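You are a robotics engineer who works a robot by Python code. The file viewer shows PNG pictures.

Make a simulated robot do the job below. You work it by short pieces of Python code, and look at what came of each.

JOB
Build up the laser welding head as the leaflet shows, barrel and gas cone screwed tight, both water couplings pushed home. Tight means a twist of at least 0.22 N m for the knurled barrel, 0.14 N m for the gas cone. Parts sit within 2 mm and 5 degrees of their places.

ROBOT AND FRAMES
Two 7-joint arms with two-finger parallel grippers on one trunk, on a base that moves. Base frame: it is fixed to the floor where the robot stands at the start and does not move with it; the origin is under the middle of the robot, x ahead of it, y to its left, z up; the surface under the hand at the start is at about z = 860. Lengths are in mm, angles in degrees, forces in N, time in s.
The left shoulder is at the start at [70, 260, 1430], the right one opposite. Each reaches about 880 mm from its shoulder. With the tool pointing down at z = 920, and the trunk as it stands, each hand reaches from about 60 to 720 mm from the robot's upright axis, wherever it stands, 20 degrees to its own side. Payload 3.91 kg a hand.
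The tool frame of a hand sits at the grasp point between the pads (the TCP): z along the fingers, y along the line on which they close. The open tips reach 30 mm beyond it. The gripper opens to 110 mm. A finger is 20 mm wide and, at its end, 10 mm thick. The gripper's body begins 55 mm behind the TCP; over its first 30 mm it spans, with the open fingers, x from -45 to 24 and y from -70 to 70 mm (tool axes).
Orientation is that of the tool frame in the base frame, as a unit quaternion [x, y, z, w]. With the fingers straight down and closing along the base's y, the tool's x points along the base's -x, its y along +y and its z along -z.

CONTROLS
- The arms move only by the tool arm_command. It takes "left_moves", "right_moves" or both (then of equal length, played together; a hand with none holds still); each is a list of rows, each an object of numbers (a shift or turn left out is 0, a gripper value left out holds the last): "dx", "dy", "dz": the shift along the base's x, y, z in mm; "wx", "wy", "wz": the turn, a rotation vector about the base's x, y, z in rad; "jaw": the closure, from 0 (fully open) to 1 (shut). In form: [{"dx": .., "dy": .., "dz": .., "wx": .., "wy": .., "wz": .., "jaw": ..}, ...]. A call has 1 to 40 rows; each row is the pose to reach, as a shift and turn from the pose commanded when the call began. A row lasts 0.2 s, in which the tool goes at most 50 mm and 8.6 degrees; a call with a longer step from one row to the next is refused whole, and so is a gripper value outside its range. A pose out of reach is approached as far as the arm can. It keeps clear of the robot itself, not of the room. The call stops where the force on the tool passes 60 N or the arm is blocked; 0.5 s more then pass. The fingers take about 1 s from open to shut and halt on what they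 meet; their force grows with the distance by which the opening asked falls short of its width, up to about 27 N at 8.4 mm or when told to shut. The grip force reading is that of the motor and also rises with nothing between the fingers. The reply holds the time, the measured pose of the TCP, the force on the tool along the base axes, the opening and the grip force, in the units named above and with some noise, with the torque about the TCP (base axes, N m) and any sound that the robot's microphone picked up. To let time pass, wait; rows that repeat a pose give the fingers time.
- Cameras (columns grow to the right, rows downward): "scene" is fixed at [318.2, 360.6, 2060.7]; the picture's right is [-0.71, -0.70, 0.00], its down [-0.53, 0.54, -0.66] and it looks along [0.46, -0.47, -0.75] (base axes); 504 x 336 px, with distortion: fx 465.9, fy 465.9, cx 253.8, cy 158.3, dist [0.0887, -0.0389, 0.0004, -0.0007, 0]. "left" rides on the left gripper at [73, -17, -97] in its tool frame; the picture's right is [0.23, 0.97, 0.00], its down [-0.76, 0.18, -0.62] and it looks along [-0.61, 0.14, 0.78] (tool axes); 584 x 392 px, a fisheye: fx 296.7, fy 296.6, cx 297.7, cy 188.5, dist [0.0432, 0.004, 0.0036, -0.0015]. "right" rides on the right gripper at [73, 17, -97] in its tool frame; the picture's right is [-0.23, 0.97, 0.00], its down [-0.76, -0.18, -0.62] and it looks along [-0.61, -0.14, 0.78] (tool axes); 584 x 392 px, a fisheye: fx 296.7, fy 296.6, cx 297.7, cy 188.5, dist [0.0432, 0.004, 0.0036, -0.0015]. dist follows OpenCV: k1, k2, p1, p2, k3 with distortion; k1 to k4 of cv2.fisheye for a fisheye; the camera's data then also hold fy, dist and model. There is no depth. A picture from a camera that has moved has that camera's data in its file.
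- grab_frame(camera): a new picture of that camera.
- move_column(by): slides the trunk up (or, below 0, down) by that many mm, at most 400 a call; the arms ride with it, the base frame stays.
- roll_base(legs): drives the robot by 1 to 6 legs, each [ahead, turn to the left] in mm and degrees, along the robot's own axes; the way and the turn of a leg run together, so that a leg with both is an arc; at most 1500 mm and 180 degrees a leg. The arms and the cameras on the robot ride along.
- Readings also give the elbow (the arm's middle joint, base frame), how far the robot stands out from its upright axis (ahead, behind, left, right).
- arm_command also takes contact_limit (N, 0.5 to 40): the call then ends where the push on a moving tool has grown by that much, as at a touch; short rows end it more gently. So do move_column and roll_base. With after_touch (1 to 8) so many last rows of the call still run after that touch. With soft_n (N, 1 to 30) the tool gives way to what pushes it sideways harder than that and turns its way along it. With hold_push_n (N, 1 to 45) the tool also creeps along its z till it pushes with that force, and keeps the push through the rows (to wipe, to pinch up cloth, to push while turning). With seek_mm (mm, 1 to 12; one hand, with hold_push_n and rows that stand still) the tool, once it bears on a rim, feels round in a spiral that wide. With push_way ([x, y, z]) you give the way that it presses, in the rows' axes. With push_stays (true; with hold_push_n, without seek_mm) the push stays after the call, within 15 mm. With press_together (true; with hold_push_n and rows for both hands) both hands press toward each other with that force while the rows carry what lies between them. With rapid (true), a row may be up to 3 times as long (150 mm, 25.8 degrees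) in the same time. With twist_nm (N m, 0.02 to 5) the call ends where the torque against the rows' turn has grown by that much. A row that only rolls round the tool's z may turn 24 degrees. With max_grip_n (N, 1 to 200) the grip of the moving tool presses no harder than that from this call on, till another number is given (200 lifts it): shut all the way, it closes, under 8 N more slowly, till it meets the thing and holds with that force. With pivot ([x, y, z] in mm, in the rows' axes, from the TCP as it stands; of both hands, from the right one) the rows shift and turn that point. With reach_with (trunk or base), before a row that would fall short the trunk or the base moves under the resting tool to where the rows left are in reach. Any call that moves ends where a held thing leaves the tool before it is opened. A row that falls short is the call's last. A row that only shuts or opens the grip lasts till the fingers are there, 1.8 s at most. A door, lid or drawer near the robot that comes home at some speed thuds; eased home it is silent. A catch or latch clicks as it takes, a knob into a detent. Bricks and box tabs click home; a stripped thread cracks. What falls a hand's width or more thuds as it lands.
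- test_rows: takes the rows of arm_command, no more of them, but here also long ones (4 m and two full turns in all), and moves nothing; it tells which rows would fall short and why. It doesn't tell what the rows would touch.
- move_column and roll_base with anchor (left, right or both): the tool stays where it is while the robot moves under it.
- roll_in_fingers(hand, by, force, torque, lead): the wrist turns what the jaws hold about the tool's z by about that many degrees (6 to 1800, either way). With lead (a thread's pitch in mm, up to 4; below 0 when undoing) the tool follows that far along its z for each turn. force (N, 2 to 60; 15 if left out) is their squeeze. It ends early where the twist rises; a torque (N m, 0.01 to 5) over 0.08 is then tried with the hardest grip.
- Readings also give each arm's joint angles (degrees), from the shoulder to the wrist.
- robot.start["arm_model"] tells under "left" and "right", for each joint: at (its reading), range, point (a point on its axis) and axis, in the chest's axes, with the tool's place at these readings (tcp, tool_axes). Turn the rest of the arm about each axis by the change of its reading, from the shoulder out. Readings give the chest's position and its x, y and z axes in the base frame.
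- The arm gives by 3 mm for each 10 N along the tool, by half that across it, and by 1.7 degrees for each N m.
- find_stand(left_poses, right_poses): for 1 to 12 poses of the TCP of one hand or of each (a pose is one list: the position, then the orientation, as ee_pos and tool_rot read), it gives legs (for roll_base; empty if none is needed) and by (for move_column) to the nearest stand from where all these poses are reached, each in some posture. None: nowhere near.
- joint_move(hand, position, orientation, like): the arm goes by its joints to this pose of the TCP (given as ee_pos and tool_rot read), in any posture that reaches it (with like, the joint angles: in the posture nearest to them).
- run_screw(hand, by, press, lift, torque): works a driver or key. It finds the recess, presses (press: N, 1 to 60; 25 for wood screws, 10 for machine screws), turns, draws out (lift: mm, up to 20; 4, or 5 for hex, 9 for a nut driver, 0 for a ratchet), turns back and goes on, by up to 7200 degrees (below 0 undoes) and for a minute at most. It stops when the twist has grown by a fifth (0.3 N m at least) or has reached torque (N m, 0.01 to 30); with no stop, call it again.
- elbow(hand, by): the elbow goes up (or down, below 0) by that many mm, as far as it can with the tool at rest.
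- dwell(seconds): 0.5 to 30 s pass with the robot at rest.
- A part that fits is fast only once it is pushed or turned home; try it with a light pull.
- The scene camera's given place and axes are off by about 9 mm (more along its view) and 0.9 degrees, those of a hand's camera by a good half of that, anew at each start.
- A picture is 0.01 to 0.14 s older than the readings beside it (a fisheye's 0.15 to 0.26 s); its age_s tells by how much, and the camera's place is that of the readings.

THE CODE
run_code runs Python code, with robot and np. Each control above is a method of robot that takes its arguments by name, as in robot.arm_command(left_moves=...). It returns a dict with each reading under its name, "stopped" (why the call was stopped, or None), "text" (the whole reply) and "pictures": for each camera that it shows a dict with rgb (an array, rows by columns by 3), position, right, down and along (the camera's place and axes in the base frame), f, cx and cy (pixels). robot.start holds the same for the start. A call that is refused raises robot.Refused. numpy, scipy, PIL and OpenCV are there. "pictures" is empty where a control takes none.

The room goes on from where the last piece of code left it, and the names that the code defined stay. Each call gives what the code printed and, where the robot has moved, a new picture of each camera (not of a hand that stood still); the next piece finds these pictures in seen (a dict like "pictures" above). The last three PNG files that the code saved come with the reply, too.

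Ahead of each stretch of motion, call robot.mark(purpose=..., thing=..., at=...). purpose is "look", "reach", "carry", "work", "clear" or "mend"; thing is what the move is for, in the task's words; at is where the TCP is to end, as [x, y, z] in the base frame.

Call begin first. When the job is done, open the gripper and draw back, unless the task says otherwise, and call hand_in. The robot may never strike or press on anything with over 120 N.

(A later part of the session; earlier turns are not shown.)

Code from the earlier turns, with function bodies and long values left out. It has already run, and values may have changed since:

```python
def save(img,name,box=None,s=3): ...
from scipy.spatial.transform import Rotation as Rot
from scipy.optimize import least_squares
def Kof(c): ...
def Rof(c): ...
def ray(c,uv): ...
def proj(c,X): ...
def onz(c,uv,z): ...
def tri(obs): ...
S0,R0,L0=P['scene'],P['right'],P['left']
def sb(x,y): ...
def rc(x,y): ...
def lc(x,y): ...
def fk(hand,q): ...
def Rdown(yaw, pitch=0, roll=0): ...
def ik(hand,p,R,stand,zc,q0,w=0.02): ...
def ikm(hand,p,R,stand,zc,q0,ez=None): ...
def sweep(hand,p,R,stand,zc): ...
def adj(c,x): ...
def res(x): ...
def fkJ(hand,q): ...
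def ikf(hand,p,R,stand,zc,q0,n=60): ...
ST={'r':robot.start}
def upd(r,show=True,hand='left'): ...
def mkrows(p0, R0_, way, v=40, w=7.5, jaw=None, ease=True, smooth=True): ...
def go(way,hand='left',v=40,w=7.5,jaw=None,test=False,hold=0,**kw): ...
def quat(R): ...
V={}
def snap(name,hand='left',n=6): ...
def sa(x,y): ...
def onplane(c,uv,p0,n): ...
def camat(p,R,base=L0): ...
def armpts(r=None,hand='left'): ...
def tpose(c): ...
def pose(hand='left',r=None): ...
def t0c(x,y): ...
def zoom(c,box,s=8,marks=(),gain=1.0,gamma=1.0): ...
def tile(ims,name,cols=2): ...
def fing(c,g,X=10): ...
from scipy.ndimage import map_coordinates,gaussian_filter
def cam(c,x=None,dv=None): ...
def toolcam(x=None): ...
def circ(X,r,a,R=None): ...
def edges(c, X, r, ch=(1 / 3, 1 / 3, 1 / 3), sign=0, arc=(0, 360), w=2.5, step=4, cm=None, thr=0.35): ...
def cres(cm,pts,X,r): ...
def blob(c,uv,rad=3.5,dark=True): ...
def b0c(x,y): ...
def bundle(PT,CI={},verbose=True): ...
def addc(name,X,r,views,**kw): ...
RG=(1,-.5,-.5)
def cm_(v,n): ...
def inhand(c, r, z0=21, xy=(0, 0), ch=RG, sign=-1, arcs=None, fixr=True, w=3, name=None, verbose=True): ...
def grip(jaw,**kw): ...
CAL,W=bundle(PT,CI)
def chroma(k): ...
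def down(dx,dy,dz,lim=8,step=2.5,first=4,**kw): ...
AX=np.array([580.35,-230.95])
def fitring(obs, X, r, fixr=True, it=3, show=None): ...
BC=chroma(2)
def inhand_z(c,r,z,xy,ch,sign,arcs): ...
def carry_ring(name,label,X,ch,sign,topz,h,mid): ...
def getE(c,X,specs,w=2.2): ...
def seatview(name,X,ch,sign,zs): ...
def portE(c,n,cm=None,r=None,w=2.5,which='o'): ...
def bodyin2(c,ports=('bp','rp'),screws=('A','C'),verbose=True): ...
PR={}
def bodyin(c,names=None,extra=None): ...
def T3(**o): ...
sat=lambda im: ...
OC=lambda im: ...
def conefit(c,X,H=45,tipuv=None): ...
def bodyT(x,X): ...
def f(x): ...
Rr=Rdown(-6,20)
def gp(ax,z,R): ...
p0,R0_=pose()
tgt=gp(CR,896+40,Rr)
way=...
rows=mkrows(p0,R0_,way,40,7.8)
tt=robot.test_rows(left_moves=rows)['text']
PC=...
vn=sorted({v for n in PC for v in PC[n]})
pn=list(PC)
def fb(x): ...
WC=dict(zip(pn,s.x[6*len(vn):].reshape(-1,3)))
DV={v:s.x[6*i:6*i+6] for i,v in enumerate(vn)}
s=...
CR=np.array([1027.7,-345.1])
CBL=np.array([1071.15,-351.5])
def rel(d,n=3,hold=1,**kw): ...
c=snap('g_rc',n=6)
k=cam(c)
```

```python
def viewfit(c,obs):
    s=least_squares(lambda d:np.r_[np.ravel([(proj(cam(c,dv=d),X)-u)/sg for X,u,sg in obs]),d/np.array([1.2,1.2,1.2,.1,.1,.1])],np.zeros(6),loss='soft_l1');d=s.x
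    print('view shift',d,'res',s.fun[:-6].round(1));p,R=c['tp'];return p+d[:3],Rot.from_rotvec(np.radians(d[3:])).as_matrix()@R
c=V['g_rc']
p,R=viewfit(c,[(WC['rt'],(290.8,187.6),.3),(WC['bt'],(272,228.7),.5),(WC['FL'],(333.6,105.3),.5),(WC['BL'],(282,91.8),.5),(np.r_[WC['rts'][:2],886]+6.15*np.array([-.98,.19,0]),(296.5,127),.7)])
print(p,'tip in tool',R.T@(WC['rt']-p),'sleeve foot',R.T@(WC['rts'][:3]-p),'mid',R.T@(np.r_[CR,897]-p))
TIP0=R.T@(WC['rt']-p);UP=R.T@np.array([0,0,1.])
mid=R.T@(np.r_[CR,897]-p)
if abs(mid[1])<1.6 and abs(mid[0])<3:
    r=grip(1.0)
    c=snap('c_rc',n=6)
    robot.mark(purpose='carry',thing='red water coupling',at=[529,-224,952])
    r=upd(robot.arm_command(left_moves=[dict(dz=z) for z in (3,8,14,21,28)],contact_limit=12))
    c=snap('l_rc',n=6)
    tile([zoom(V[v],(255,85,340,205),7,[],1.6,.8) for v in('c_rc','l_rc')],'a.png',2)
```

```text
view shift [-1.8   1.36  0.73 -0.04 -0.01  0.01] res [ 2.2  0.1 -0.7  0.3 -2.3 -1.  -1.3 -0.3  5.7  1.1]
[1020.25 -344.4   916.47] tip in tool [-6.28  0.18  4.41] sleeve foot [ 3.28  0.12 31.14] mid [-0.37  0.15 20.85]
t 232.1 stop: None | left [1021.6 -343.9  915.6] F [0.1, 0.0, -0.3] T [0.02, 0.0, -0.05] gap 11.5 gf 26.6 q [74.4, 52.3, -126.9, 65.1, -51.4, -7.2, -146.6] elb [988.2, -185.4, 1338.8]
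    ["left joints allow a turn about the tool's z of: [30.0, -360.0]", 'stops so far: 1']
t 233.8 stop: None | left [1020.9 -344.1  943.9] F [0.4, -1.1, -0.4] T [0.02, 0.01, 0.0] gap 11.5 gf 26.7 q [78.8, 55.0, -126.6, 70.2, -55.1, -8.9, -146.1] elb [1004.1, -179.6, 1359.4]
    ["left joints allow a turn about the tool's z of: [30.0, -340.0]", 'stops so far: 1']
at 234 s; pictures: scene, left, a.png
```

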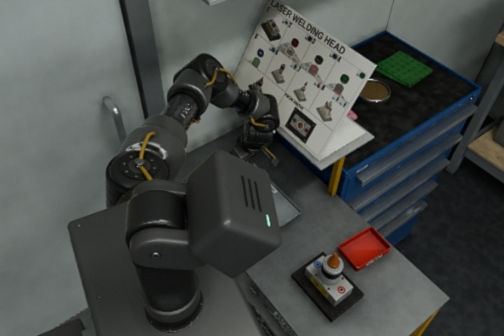

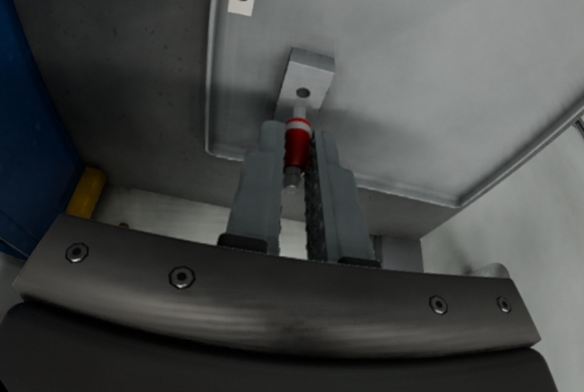

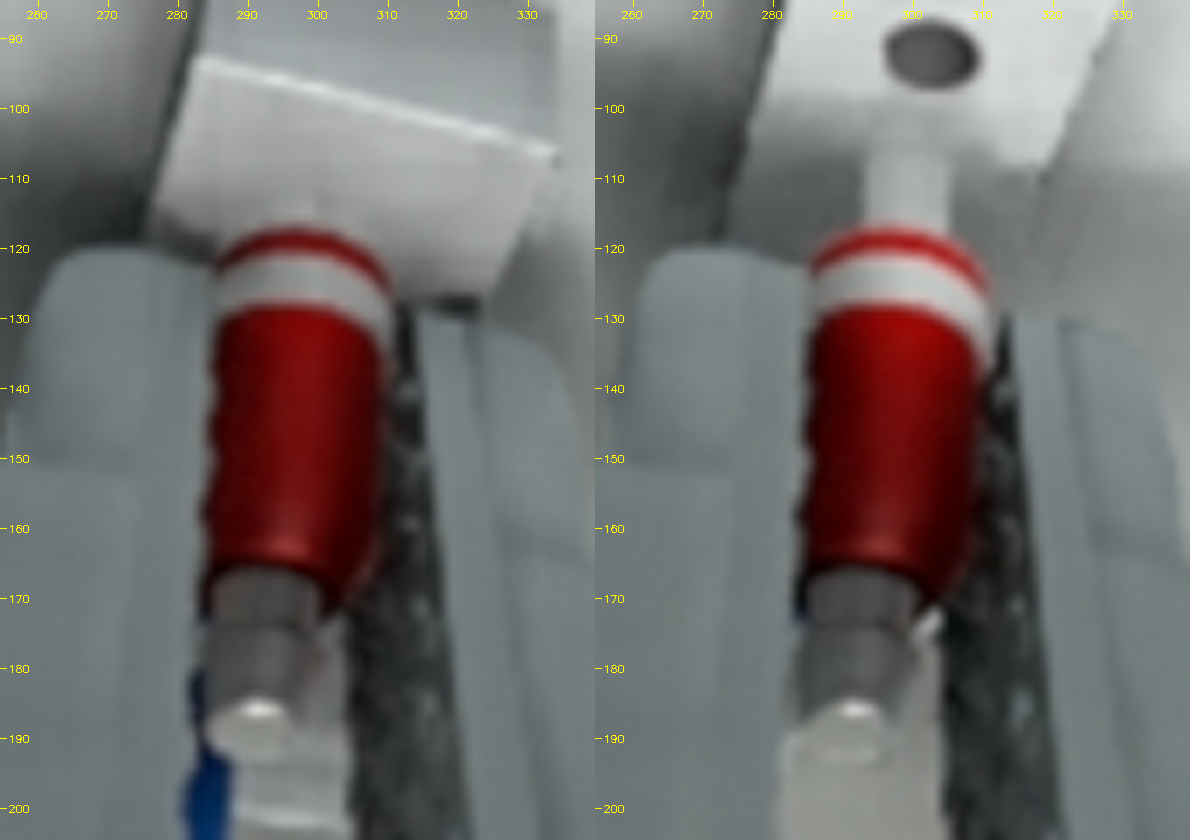

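```python
def cplfit(c,X,ch,sig=0.8):
    # sleeve foot centre in the tool frame; the axis runs along UP
    X0=np.array(X,float);X=X0.copy();Rl=Rr.T
    k=cam(dict(L0,tp=(np.zeros(3),Rr)));Xw=Rr@X
    for it in range(3):
        e=edges(c,Xw,6.15,ch,-1,(125,235),2.5,6,cm=k)
        s=least_squares(lambda x:np.r_[cres(k,e,x,6.15)/.2*np.sqrt(4/len(e)),(x-Rr@X0)/sig],Xw);Xw=s.x
    X=Rr.T@Xw;print('sleeve foot in tool',X,s.fun[:-3].std().round(2));return X,e
XS0=np.array([3.28,0.12,31.14])
print('before grip');cplfit(V['g_rc'],XS0,RG)
XS,e=cplfit(V['l_rc'],XS0+UP*0.8,RG)
p0,R0_=pose();tgt=np.r_[W['rp'][:2],943]-Rr@XS
way=[((975,-300,975),Rr),((720,-172,1008),Rr),((570,-150,1010),Rr),((524,-185,1000),Rr),(tgt+[-2,5,10],Rr),(tgt,Rr)]
rows=mkrows(p0,R0_,way,38);rows.append(dict(rows[-1]))
tt=robot.test_rows(left_moves=rows)['text'];print(tt,len(rows))
if tt.startswith('every'):
    upd(robot.arm_command(left_moves=rows))
    c=snap('p_rc',n=8);XS,e=cplfit(c,XS,RG)
    cm=cam(c)
    tile([zoom(c,(215,50,385,215),7,[e,proj(cm,np.array([W[n] for n in('rp','A','B','C','D','k3','k4')]))],1.2,.9)],'a.png',1)
```

```text
before grip
sleeve foot in tool [ 3.42  0.08 31.29] 0.3
sleeve foot in tool [ 3.32  0.15 30.57] 0.23
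every row is in reach 19
t 238.8 stop: None | left [ 528.1 -226.3  971.6] F [-0.6, 1.0, 0.3] T [-0.01, 0.01, 0.01] gap 11.5 gf 26.9 q [83.6, -5.0, -130.0, 73.0, -70.3, 6.1, -87.0] elb [622.9, -199.0, 1370.5]
    ["left joints allow a turn about the tool's z of: [90.0, -260.0]", 'stops so far: 1']
sleeve foot in tool [ 3.37  0.12 30.64] 0.29
at 239 s; pictures: scene, left, a.png
```

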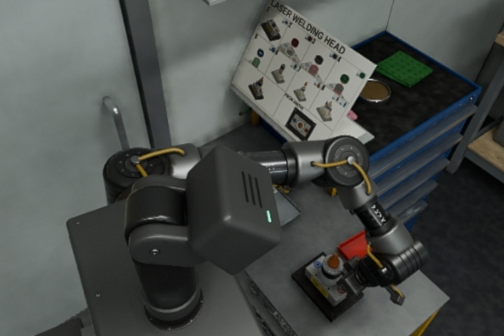

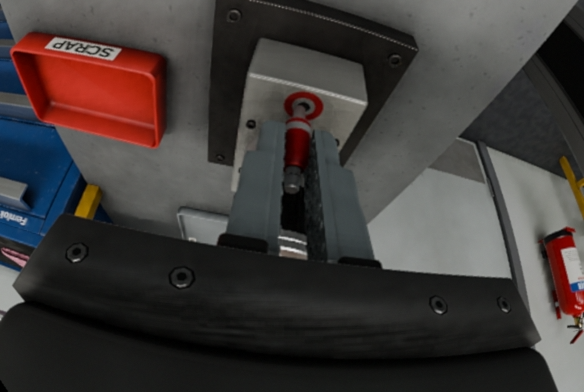

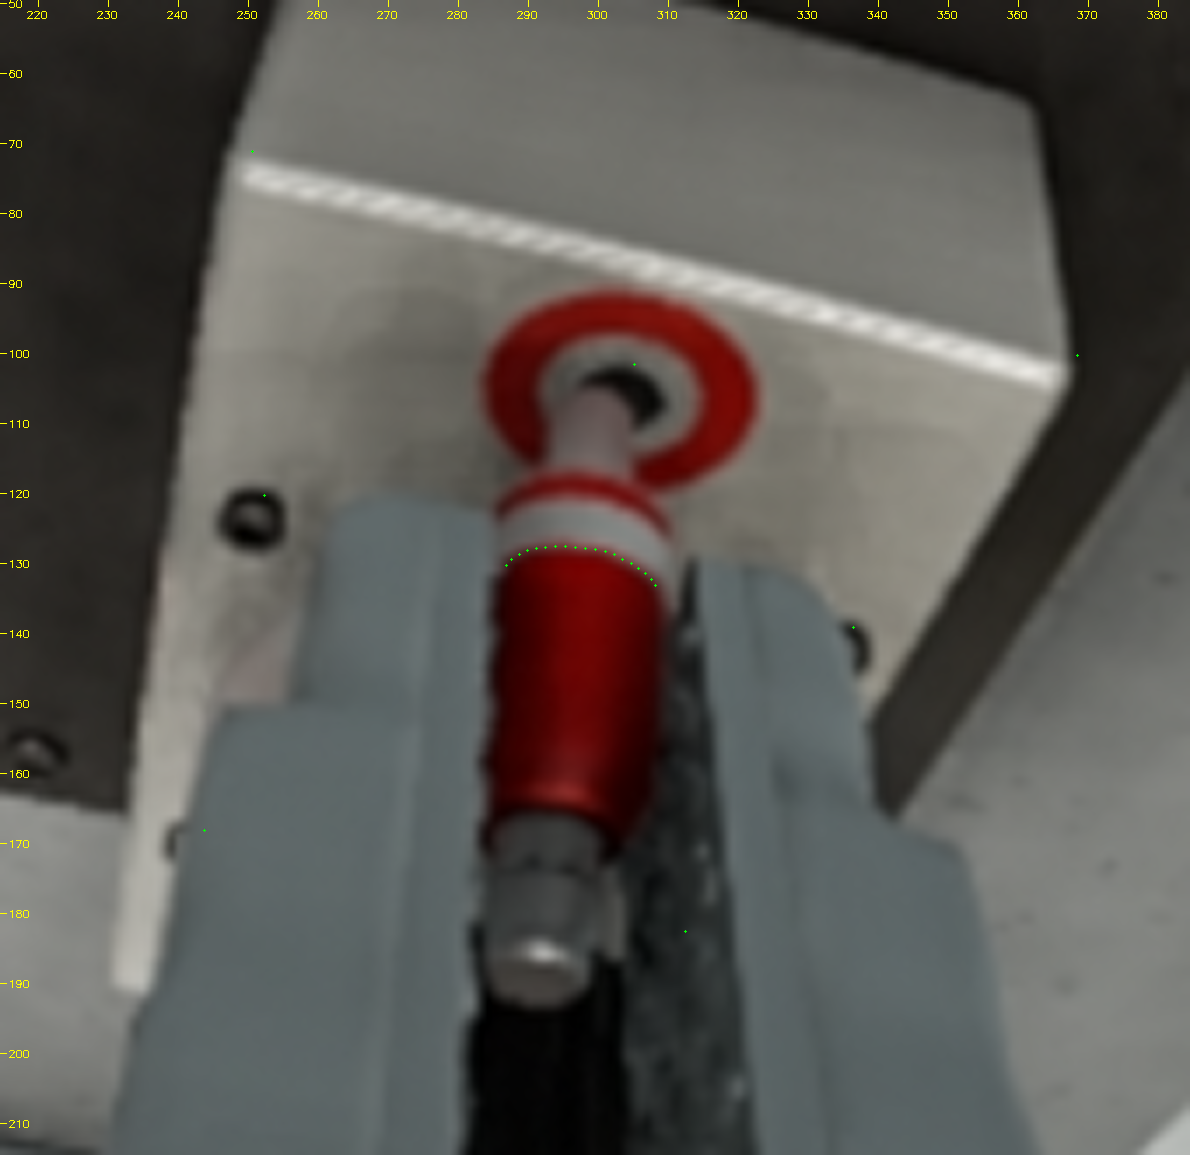

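```python
def portfit(c,n,obs,arc):
    p,R=viewfit(c,obs);d0=np.r_[p-c['tp'][0],0,0,0];d=d0.copy();ch=BC if n[0]=='b' else RG
    for it in range(3):
        cm=cam(c,dv=d);E=[(PR['o']+.04,edges(c,W[n][:3],PR['o'],ch,-1,arc,2,4,cm=cm)),(PR['i']+.02,edges(c,W[n][:3],PR['i'],ch,1,(arc[0]+15,arc[1]-15),2,5,cm=cm))]
        s=least_squares(lambda d:np.r_[np.concatenate([cres(cam(c,dv=d),e,W[n][:3],r)/.15*np.sqrt(8/len(e)) for r,e in E]),np.ravel([(proj(cam(c,dv=d),X)-u)/sg for X,u,sg in obs[1:]]),d/np.array([1.5,1.5,1.5,.12,.12,.15])],d,loss='soft_l1');d=s.x
    print('port fit shift',d,[round(float(cres(cam(c,dv=d),e,W[n][:3],r).mean()),2) for r,e in E],np.round([proj(cam(c,dv=d),X)-u for X,u,sg in obs],1).tolist())
    p,R=c['tp'];return p+d[:3],Rot.from_rotvec(np.radians(d[3:])).as_matrix()@R
c=V['p_rc']
obs=[(W['rp'],(303.2,106),.4),(W['D'],(250.7,123.6),.4),(W['p3'],blob(c,(394.5,61),6),.8),(W['k3'],(247.7,74.5),.8),(W['k4'],(367.3,103.7),.8)]
p,R=portfit(c,'rp',obs,(60,300))
foot=p+R@XS;up=R@UP;print('foot',foot,'up',up,'stem tip',foot-19*up,'port',W['rp'])
cm=cam(dict(c,tp=(p,R)))
tile([zoom(c,(275,80,335,140),14,[proj(cm,circ(foot-up*h,3.0,np.arange(90,270,15.))) for h in(15,19)]+[(proj(cm,circ(W['rp'],3.4,np.arange(0,360,15.))),(255,255,0))],1.8,.8)],'a.png',1)
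```

```text
view shift [-0.96  0.7  -2.1  -0.03  0.01  0.02] res [ 0.6 -1.6 -0.4  0.8 -0.6 -2.5  0.9  0.7 -0.4  0.4]
port fit shift [-3.25  0.77 -0.35 -0.03 -0.03  0.06] [0.07, -0.02] [[-0.2, 0.3], [0.2, 0.8], [-2.2, -0.6], [1.3, 2.1], [-1.9, 1.3]]
foot [ 531.56 -226.75  941.71] up [ 0.   -0.01  1.  ] stem tip [ 531.54 -226.63  922.72] port [ 535.58 -224.71  915.65]
at 239 s; pictures: a.png
```

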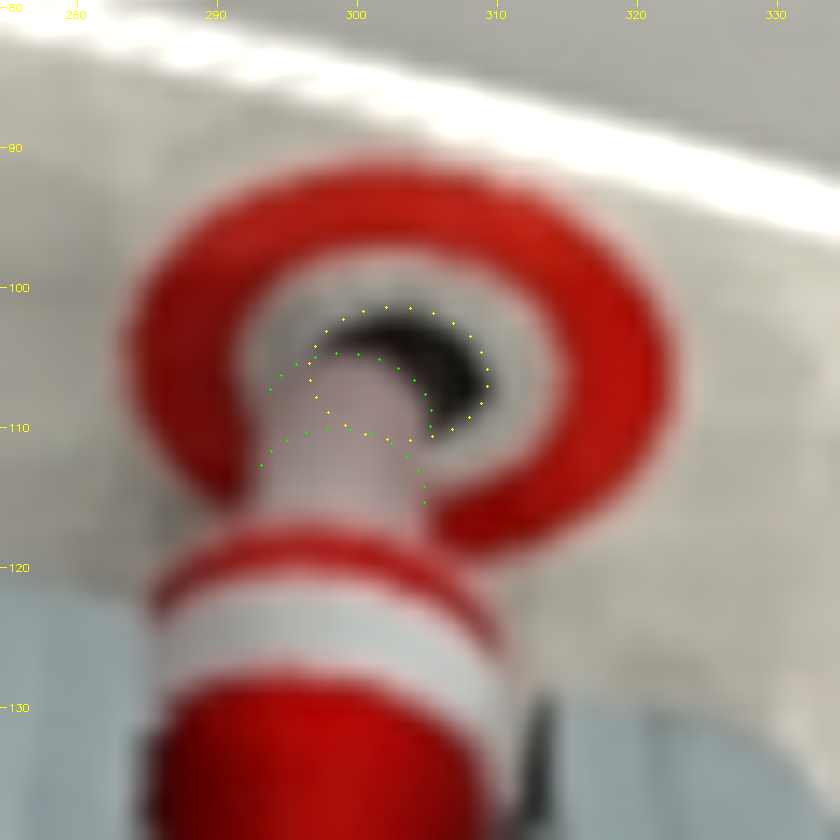

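```python
U=(W['bp']-W['rp']);U[2]=0;U/=np.linalg.norm(U);N=np.array([-U[1],U[0],0]);C0_=np.r_[AX,915.3]
def lineE(c,cm,w,s0,s1,ww=3):
    ss=np.arange(s0,s1,1.5);X=C0_+ss[:,None]*U+w*N;u=proj(cm,X);t=proj(cm,X+U*.5)-u;n=np.c_[t[:,1],-t[:,0]];n/=np.linalg.norm(n,axis=1)[:,None]
    n*=np.sign(np.sum(n*(proj(cm,X+N*np.sign(w))-u),1))[:,None]
    g=gaussian_filter(c['img'].mean(2),.5);s=np.arange(-ww,ww+.01,.1);pts=u[:,None]+s[None,:,None]*n[:,None]
    d=-np.gradient(map_coordinates(g,[pts[...,1],pts[...,0]],order=3,mode='nearest'),axis=1);k=d.argmax(1);ok=(k>0)&(k<len(s)-1)&(u[:,1]>2)
    return pts[np.arange(len(ss)),k][ok]
def lineoff(cm,e): return (onz(cm,e,915.3)-C0_)@N
for v,ports,scr,rg in (('t3_cone',('bp',),('A','C'),(10,50)),('p_green',('bp',),('A','B','C'),(20,52)),('p_blue',('bp',),('A','B','C'),(15,52)),('t1_bar',('rp',),('A','B'),(-52,-30)),('t4_cone',('bp','rp'),('C','D'),(-52,-36))):
    p,R=bodyin2(V[v],ports,scr,verbose=False);cm=cam(dict(V[v],tp=(p,R)))
    print(v,'cam at',((cm['position']-C0_)@N).round(1),[(np.median(o).round(2),o.std().round(2),len(o)) for o in (lineoff(cm,lineE(V[v],cm,w,*rg)) for w in (31.5,-31.5))])
c=V['p_rc']
for d in (np.array([-0.96,0.7,-2.1,0,0,0]),np.array([-3.25,0.77,-0.35,0,0,0])):
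    cm=cam(c,dv=d);print('p_rc',d[:3],((cm['position']-C0_)@N).round(1),[(np.median(o).round(2),o.std().round(2),len(o)) for o in (lineoff(cm,lineE(c,cm,w,-54,-20)) for w in (31.5,-31.5))])
```

```text
t3_cone cam at -8.6 [(np.float64(30.65), np.float64(0.07), 27), (np.float64(-30.58), np.float64(0.11), 27)]
p_green cam at 53.0 [(np.float64(30.99), np.float64(0.35), 22), (np.float64(-31.21), np.float64(0.14), 22)]
p_blue cam at 53.9 [(np.float64(30.95), np.float64(0.21), 25), (np.float64(-31.12), np.float64(0.16), 25)]
t1_bar cam at 49.5 [(np.float64(31.15), np.float64(0.35), 15), (np.float64(-31.56), np.float64(0.11), 15)]
t4_cone cam at -68.9 [(np.float64(30.92), np.float64(0.13), 11), (np.float64(-31.77), np.float64(0.31), 11)]
p_rc [-0.96  0.7  -2.1 ] -21.1 [(np.float64(31.0), np.float64(0.08), 23), (np.float64(-31.8), np.float64(0.11), 23)]
p_rc [-3.25  0.77 -0.35] -21.3 [(np.float64(31.5), np.float64(0.09), 23), (np.float64(-32.24), np.float64(0.12), 23)]
at 239 s; pictures: none, as the robot has not moved
```

```python
z0=ST['r']['left_ee_pos'][2]
rows=[dict(dx=1.0,dy=2.05,dz=z) for z in (-0.7,-2,-3.5,-5,-6.5,-8,-10,-12,-14,-16,-18,-20)]
r=upd(robot.arm_command(left_moves=rows,contact_limit=5));print('went',z0-r['left_ee_pos'][2])
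c=snap('s_rc',n=6);X_,e=cplfit(c,XS,RG)
tile([zoom(c,(235,70,365,205),8,[e],1.6,.8)],'a.png',1)
```

```text
t 241.0 stop: stopped in row 9 (left hand): the force on the tool changed by as much as was asked; the commanded pose now lies on the row's line, as far along as the tool got | left [ 529.7 -224.1  961.9] F [1.0, 0.5, -3.6] T [-0.02, 0.03, -0.04] gap 11.5 gf 27.0 q [82.5, -5.2, -130.5, 72.3, -69.8, 5.3, -86.9] elb [621.9, -199.2, 1362.5]
    ["left joints allow a turn about the tool's z of: [90.0, -260.0]", 'stops so far: 1', "stopped in row 9 (left hand): the force on the tool changed by as much as was asked; the commanded pose now lies on the row's line, as far along as the tool got"]
went 9.700000000000045
sleeve foot in tool [ 3.37  0.14 30.67] 0.28
at 241 s; pictures: scene, left, a.png
```

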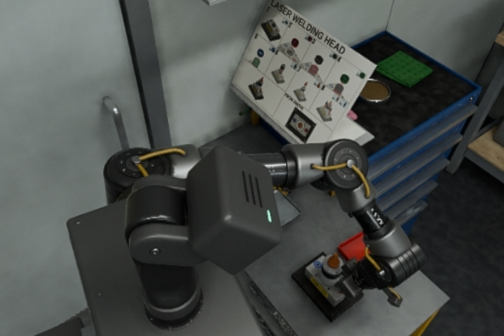

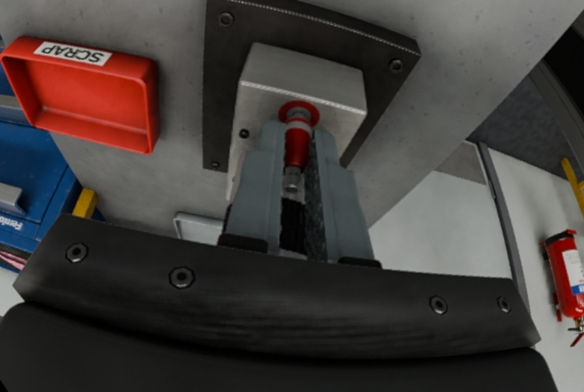

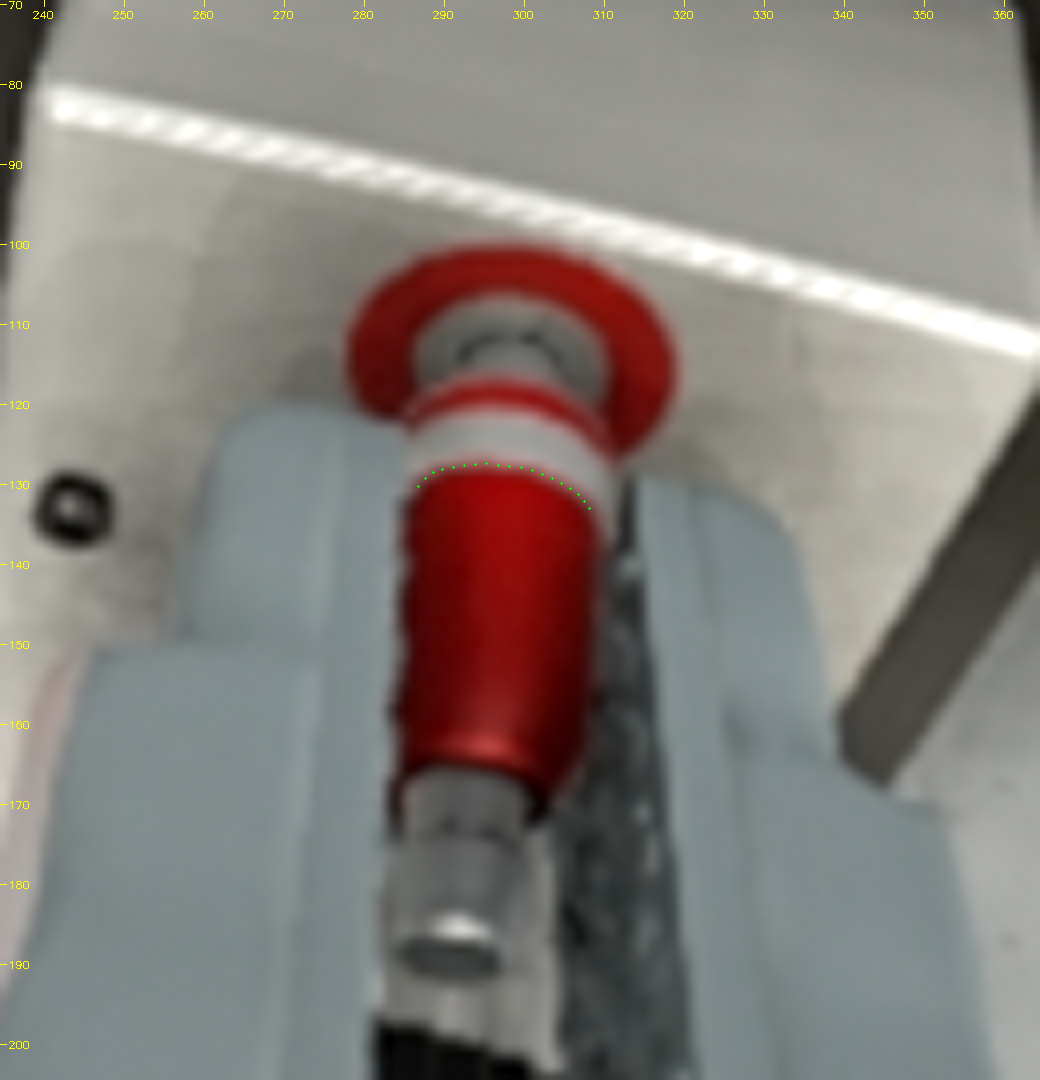

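```python
robot.mark(purpose='work',thing='red water coupling',at=[529.7,-224.1,953])
z0=ST['r']['left_ee_pos'][2]
r=upd(robot.arm_command(left_moves=[{} for i in range(9)],hold_push_n=24,push_way=[0,0,-1]));print('went',z0-r['left_ee_pos'][2])
c=snap('s2_rc',n=6);X_,e=cplfit(c,XS,RG)
tile([zoom(c,(235,70,365,205),8,[e],1.6,.8)],'a.png',1)
```

```text
t 243.1 stop: None | left [ 527.8 -223.2  954. ] F [3.1, -1.7, 22.1] T [-0.04, -0.24, -0.01] gap 11.5 gf 26.7 q [81.2, -6.3, -131.4, 69.9, -69.7, 5.2, -87.6] elb [615.3, -195.4, 1353.7]
    ["left joints allow a turn about the tool's z of: [90.0, -270.0]", 'heard: snap', 'stops so far: 1']
went 7.899999999999977
sleeve foot in tool [ 3.27  0.16 30.66] 0.29
at 243 s; pictures: scene, left, a.png
```

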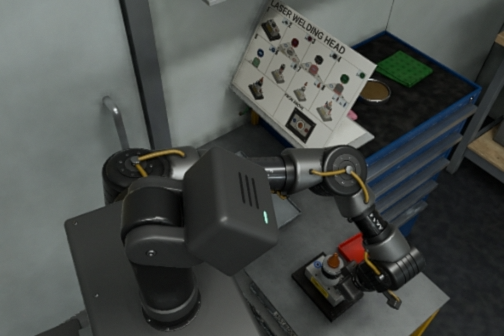

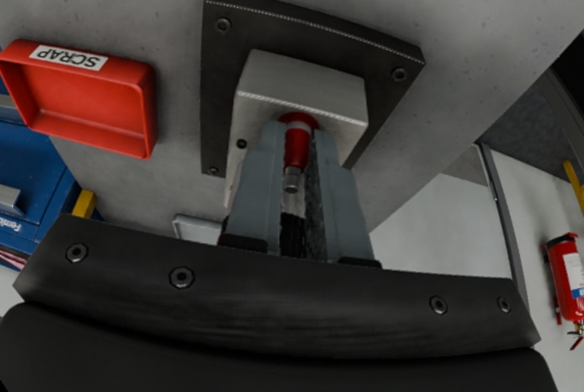

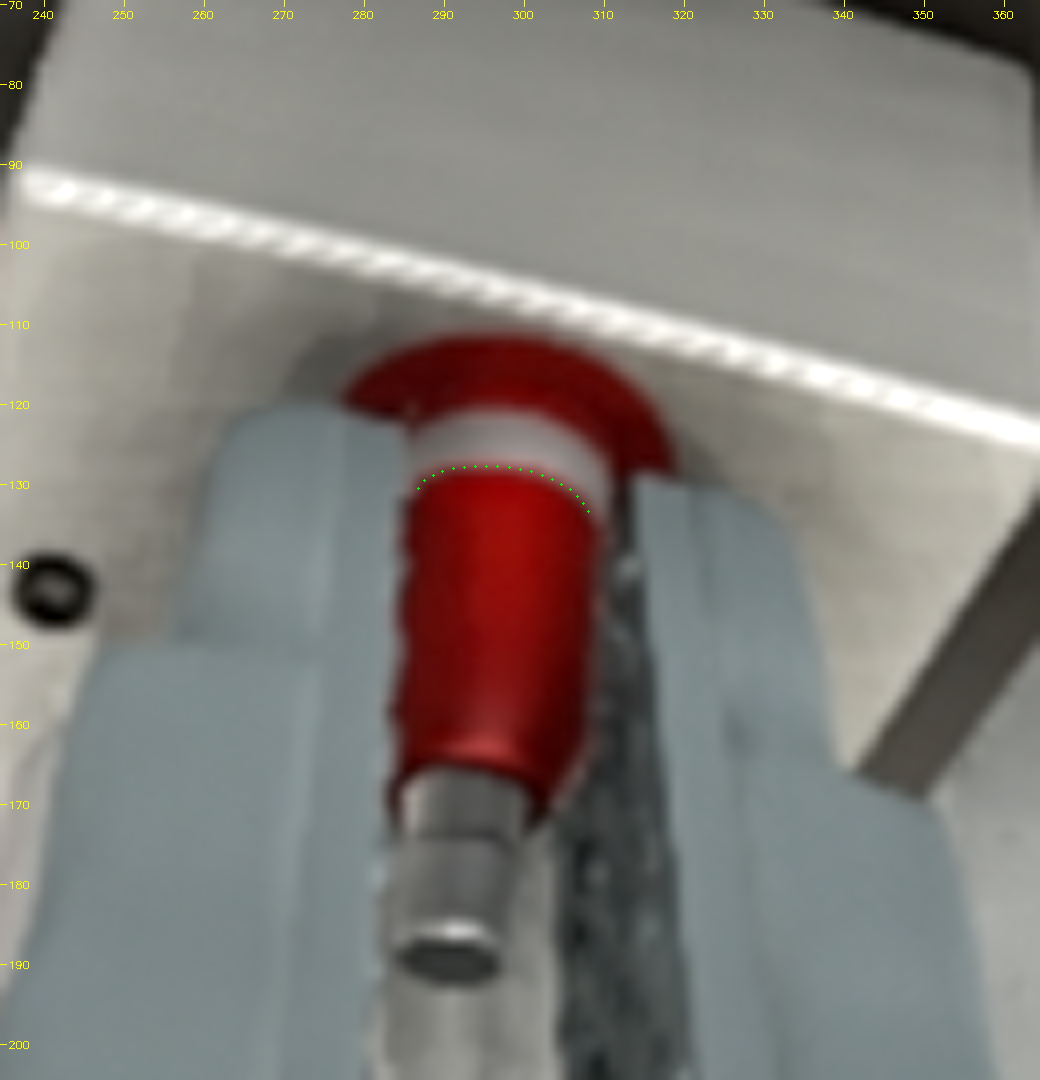

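```python
z0=ST['r']['left_ee_pos'][2]
r=upd(robot.arm_command(left_moves=[dict(dz=2),dict(dz=4)]))
f=r['left_contact_force'][2];dz=float(np.clip((f+4)/3.3,0,5))
r=upd(robot.arm_command(left_moves=[dict(dz=dz*.6),dict(dz=dz),dict(dz=dz)]));print(dz,'rose',r['left_ee_pos'][2]-z0)
c=snap('s3_rc',n=6)
tile([zoom(V[v],(255,85,345,160),8,[],1.8,.8) for v in('s2_rc','s3_rc')],'a.png',2)
```

```text
t 243.6 stop: None | left [ 527.9 -223.3  954. ] F [2.2, -1.5, 14.8] T [-0.07, -0.19, -0.01] gap 11.5 gf 27.0 q [81.3, -6.1, -131.2, 70.2, -69.7, 5.1, -87.4] elb [619.7, -192.0, 1352.4]
    ["left joints allow a turn about the tool's z of: [90.0, -260.0]", 'stops so far: 1']
t 244.3 stop: None | left [ 528.1 -223.5  954.1] F [0.8, -2.1, -1.8] T [-0.14, -0.04, 0.02] gap 11.5 gf 27.1 q [81.5, -5.7, -131.0, 71.1, -69.5, 4.9, -87.2] elb [622.4, -196.6, 1353.3]
    ["left joints allow a turn about the tool's z of: [90.0, -260.0]", 'stops so far: 1']
5.0 rose 0.10000000000002274
at 244 s; pictures: scene, a.png
```

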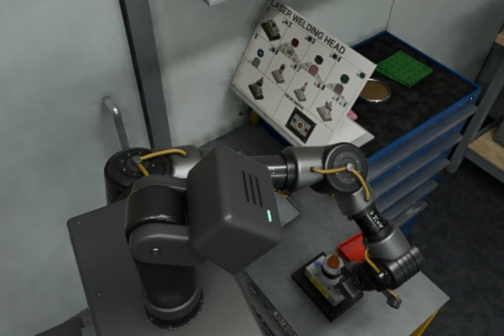

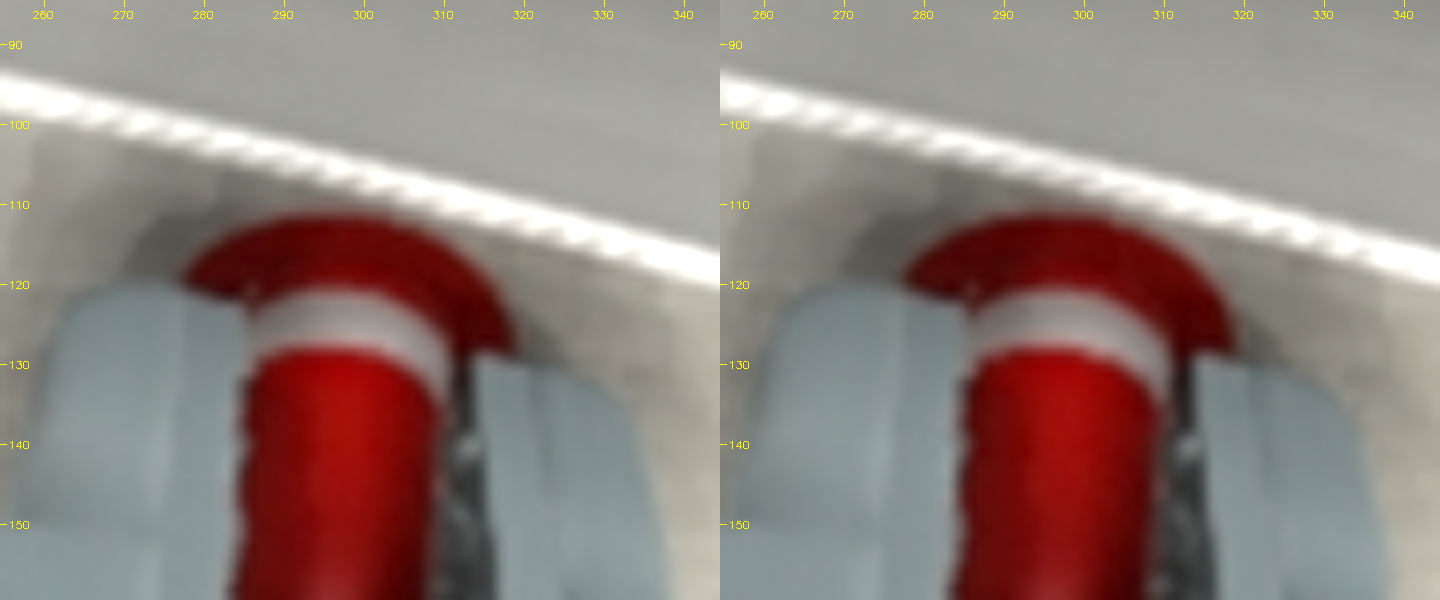

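```python
robot.mark(purpose='clear',thing='red water coupling',at=[514,-222,1000])
grip(0.68)
c=snap('o_rc',n=6)
p0,R0_=pose();tgt=gp(CBL,897+38,Rr)
way=[(p0+[-8,1,25],Rr),(p0+[-12,12,55],Rr),((540,-160,1018),Rr),((720,-172,1012),Rr),((980,-290,985),Rr),((1050,-338,964),Rr),(tgt,Rr)]
rows=mkrows(p0,R0_,way,40);rows+=[dict(rows[-1])]
tt=robot.test_rows(left_moves=rows)['text'];print(tt,len(rows))
if tt.startswith('every'):
    robot.mark(purpose='reach',thing='blue water coupling',at=[float(v) for v in gp(CBL,897,Rr)])
    upd(robot.arm_command(left_moves=rows))
    c=snap('h_bc',n=6);print(tpose(c)[0],tgt);k=cam(c)
    tile([zoom(c,(240,0,360,160),7,[proj(k,np.array([WC['bt'],WC['FR'],WC['FL'],WC['BL'],[*CR,878.2]])),proj(k,circ([*CBL,886],6.15,np.arange(90,270,10.)))],1.5,.8),zoom(V['o_rc'],(235,70,365,205),7,[],1.6,.8)],'a.png',2)
```

```text
t 245.1 stop: None | left [ 529.6 -221.9  955. ] F [-0.3, -0.3, -0.6] T [0.01, 0.04, 0.0] gap 35.5 gf 0.0 q [81.6, -5.3, -130.8, 71.4, -69.2, 4.9, -87.3] elb [617.9, -198.7, 1353.0]
    ["left joints allow a turn about the tool's z of: [90.0, -260.0]", 'stops so far: 1']
every row is in reach 20
t 249.5 stop: None | left [1064.9 -350.7  952.8] F [0.2, -0.7, -0.2] T [0.03, -0.02, -0.01] gap 35.5 gf 0.1 q [77.5, 56.7, -127.0, 63.3, -52.6, -5.0, -153.1] elb [1011.7, -175.8, 1365.9]
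    ["left joints allow a turn about the tool's z of: [20.0, -360.0]", 'stops so far: 1']
[1065.2  -351.27  953.49] [1064.35 -350.78  953.79]
at 250 s; pictures: scene, left, a.png
```

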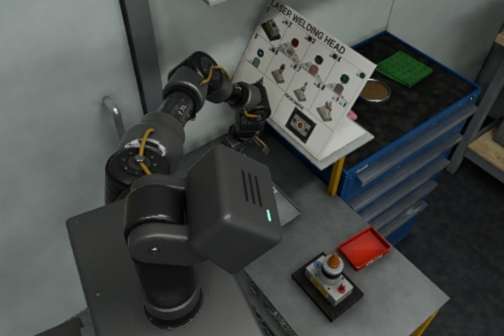

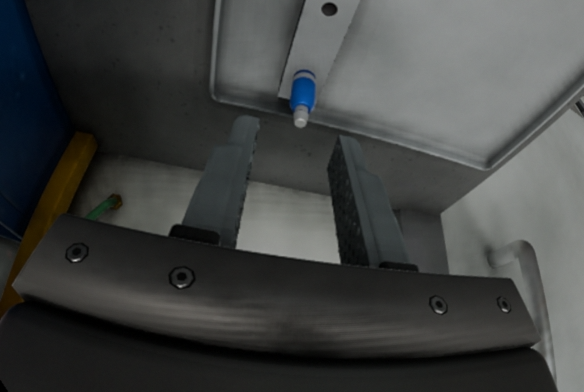

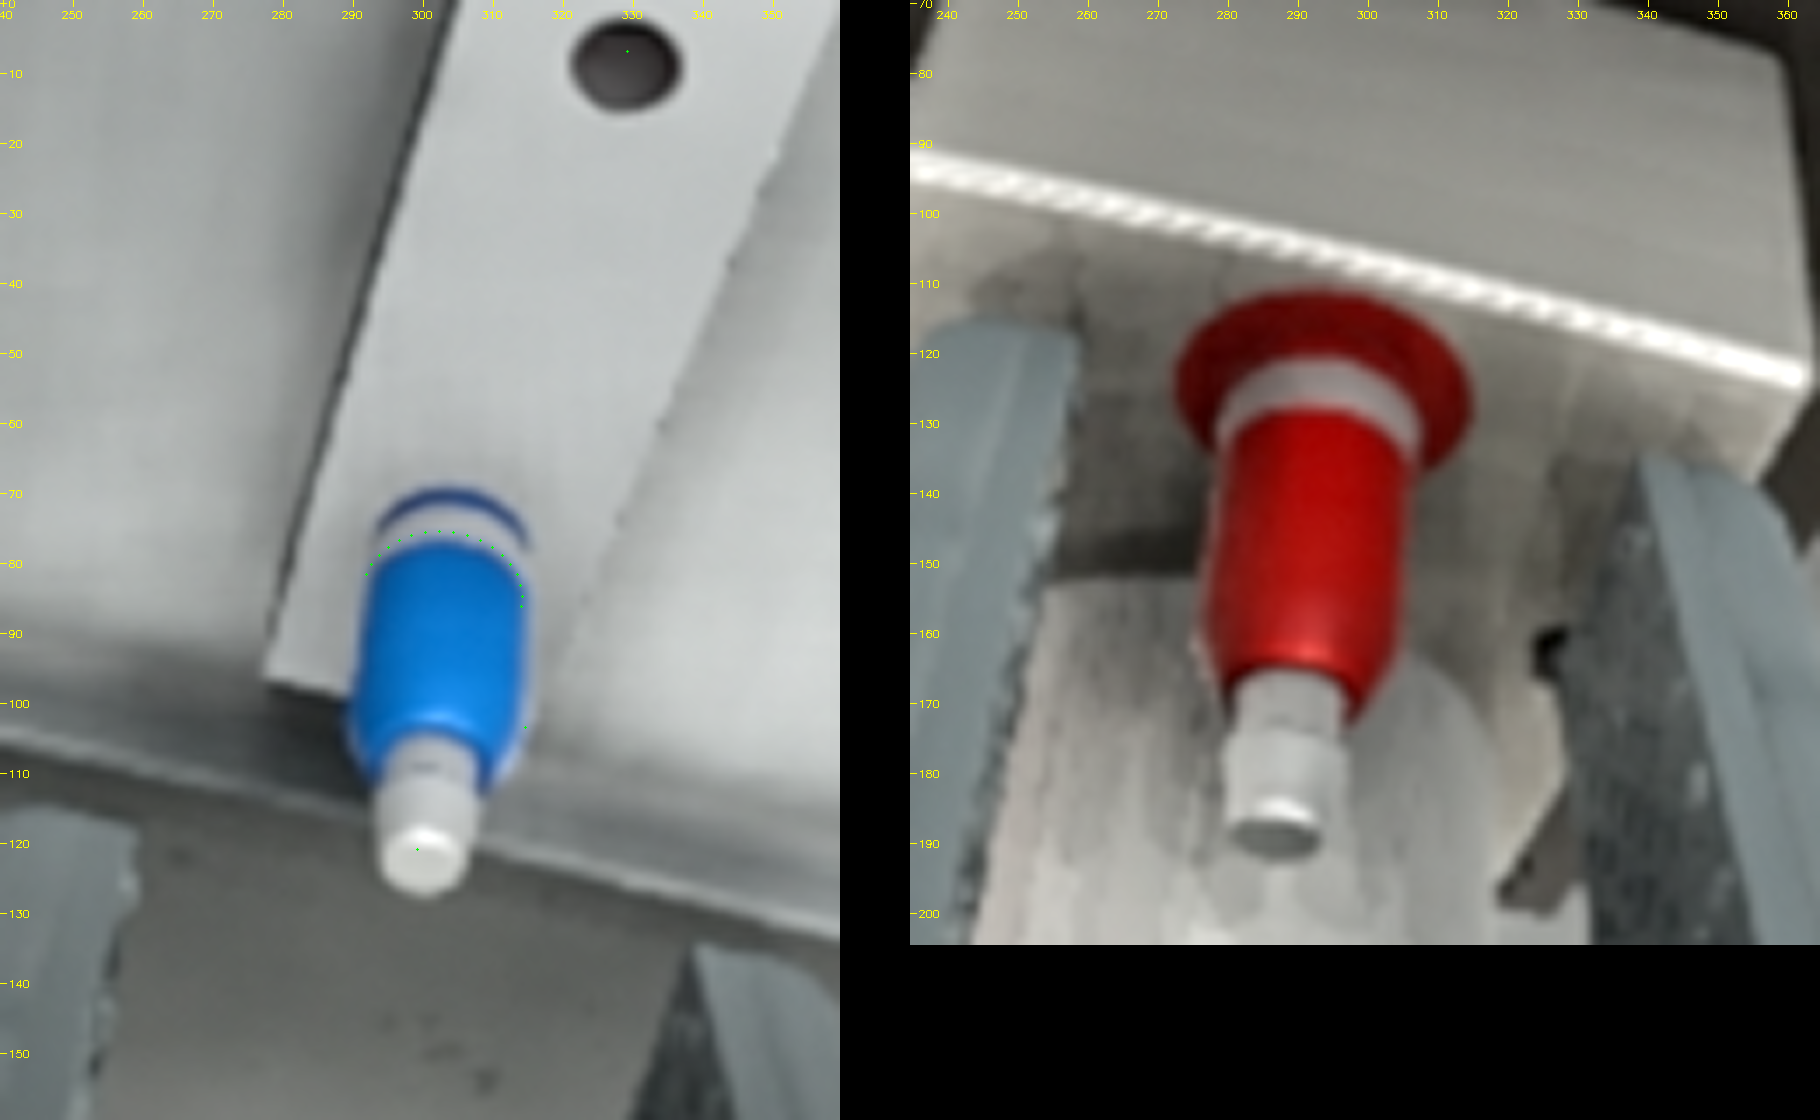

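```python
c=V['h_bc']
p,R=viewfit(c,[(WC['bt'],(300.2,122.6),.3),(np.r_[CR,878.2],(329,9),.5)])
d=gp(CBL,897,Rr)-p;print(p,d)
rel(d+[0,0,0.4],n=4)
c=snap('g_bc',n=6);print(tpose(c)[0])
k=cam(c)
tile([zoom(c,(245,30,360,210),6,[proj(k,np.array([WC['bt'],[*CR,878.2]])),proj(k,circ([*CBL,886],6.15,np.arange(90,270,10.)))],1.6,.8)],'a.png',1)
```

```text
view shift [-1.01 -0.56 -0.04  0.02  0.01 -0.03] res [-0.7 -0.1  1.6 -0. ]
[1064.18 -351.83  953.45] [  0.17   1.04 -37.66]
t 250.7 stop: None | left [1067.2 -349.3  915. ] F [0.3, 0.7, 0.2] T [0.01, -0.01, 0.01] gap 35.5 gf 0.1 q [71.2, 53.2, -126.8, 56.8, -48.0, -2.7, -153.1] elb [991.1, -179.3, 1335.5]
    ["left joints allow a turn about the tool's z of: [30.0, -360.0]", 'stops so far: 1']
[1066.9  -349.98  915.39]
at 251 s; pictures: scene, left, a.png
```

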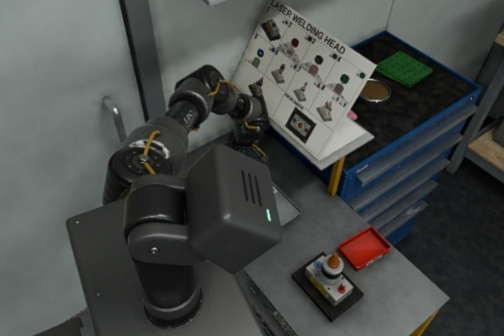

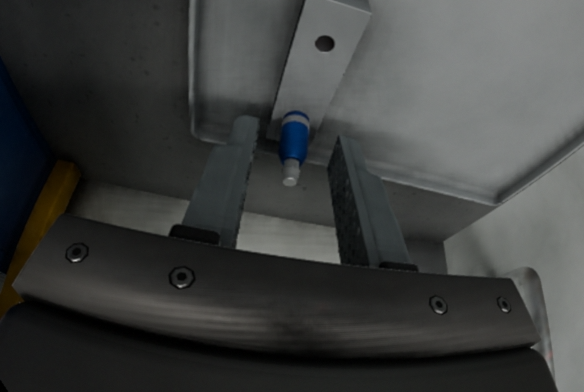

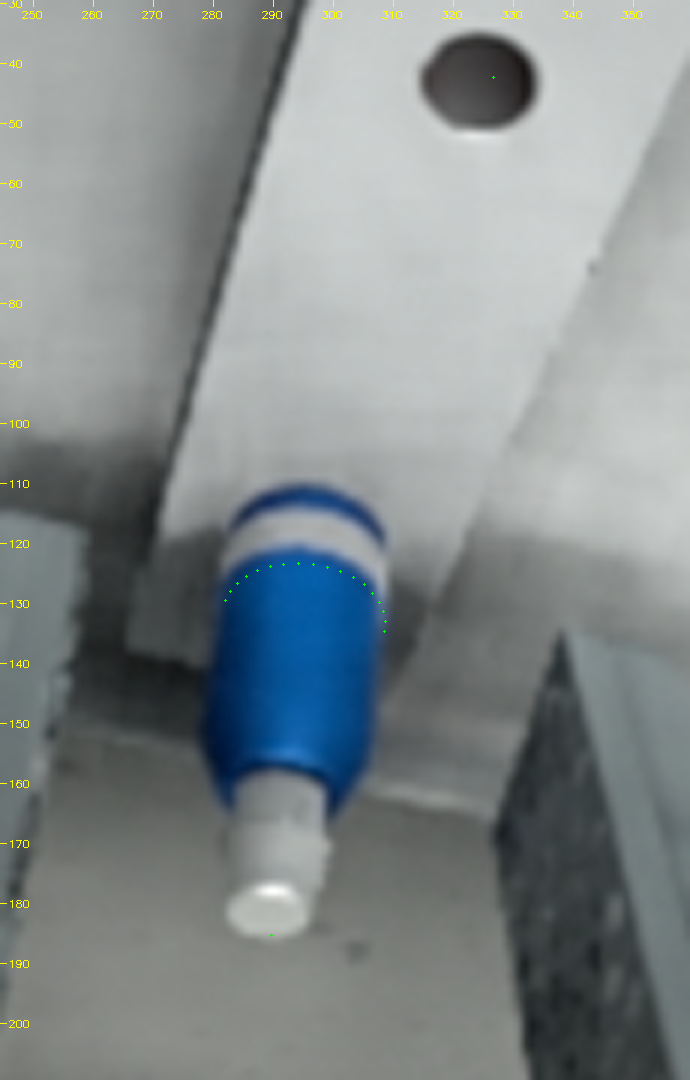

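```python
c=V['g_bc']
p,R=viewfit(c,[(WC['bt'],(289.3,181.3),.3),(np.r_[CR,878.2],(324.5,43),.5),(WC['FL'],(371.5,13.5),1.0)])
XB0=R.T@(np.r_[CBL,886]-p);mid=R.T@(np.r_[CBL,897]-p);print(p,XB0,mid)
XB0,e=cplfit(c,XB0,BC)
if abs(mid[1])<1.6 and abs(mid[0])<4.5:
    r=grip(1.0)
    c=snap('c_bc',n=6);XB1,e=cplfit(c,XB0,BC)
    robot.mark(purpose='carry',thing='blue water coupling',at=[630,-238,953])
    r=upd(robot.arm_command(left_moves=[dict(dz=z) for z in (3,8,14,21,28)],contact_limit=12))
    c=snap('l_bc',n=6);XB1,e=cplfit(c,XB1,BC)
    tile([zoom(V[v],(255,75,340,205),7,[],1.6,.8) for v in('c_bc','l_bc')],'a.png',2)
```

```text
view shift [-2.06  0.28  3.2   0.01  0.   -0.01] res [-0.3  0.3  1.2 -0.6 -0.8  0.1]
[1064.83 -349.7   918.59] [ 5.12 -1.15 32.83] [ 1.34 -1.14 22.5 ]
sleeve foot in tool [ 5.36 -1.16 32.96] 0.21
t 251.5 stop: None | left [1065.3 -350.   916.4] F [0.3, -1.5, 0.5] T [-0.03, -0.02, -0.02] gap 11.5 gf 27.4 q [71.4, 53.2, -126.8, 56.9, -48.1, -2.7, -153.1] elb [991.1, -179.3, 1335.5]
    ["left joints allow a turn about the tool's z of: [30.0, -360.0]", 'stops so far: 1']
sleeve foot in tool [ 4.36  0.18 32.38] 0.19
t 253.3 stop: None | left [1066.6 -350.4  944.8] F [-0.7, -0.2, 0.5] T [0.0, 0.0, -0.04] gap 11.5 gf 27.6 q [75.9, 56.1, -126.7, 62.0, -51.6, -4.7, -153.1] elb [1008.5, -174.9, 1355.5]
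    ["left joints allow a turn about the tool's z of: [20.0, -360.0]", 'stops so far: 1']
sleeve foot in tool [ 4.39  0.2  32.39] 0.0
at 253 s; pictures: scene, left, a.png
```

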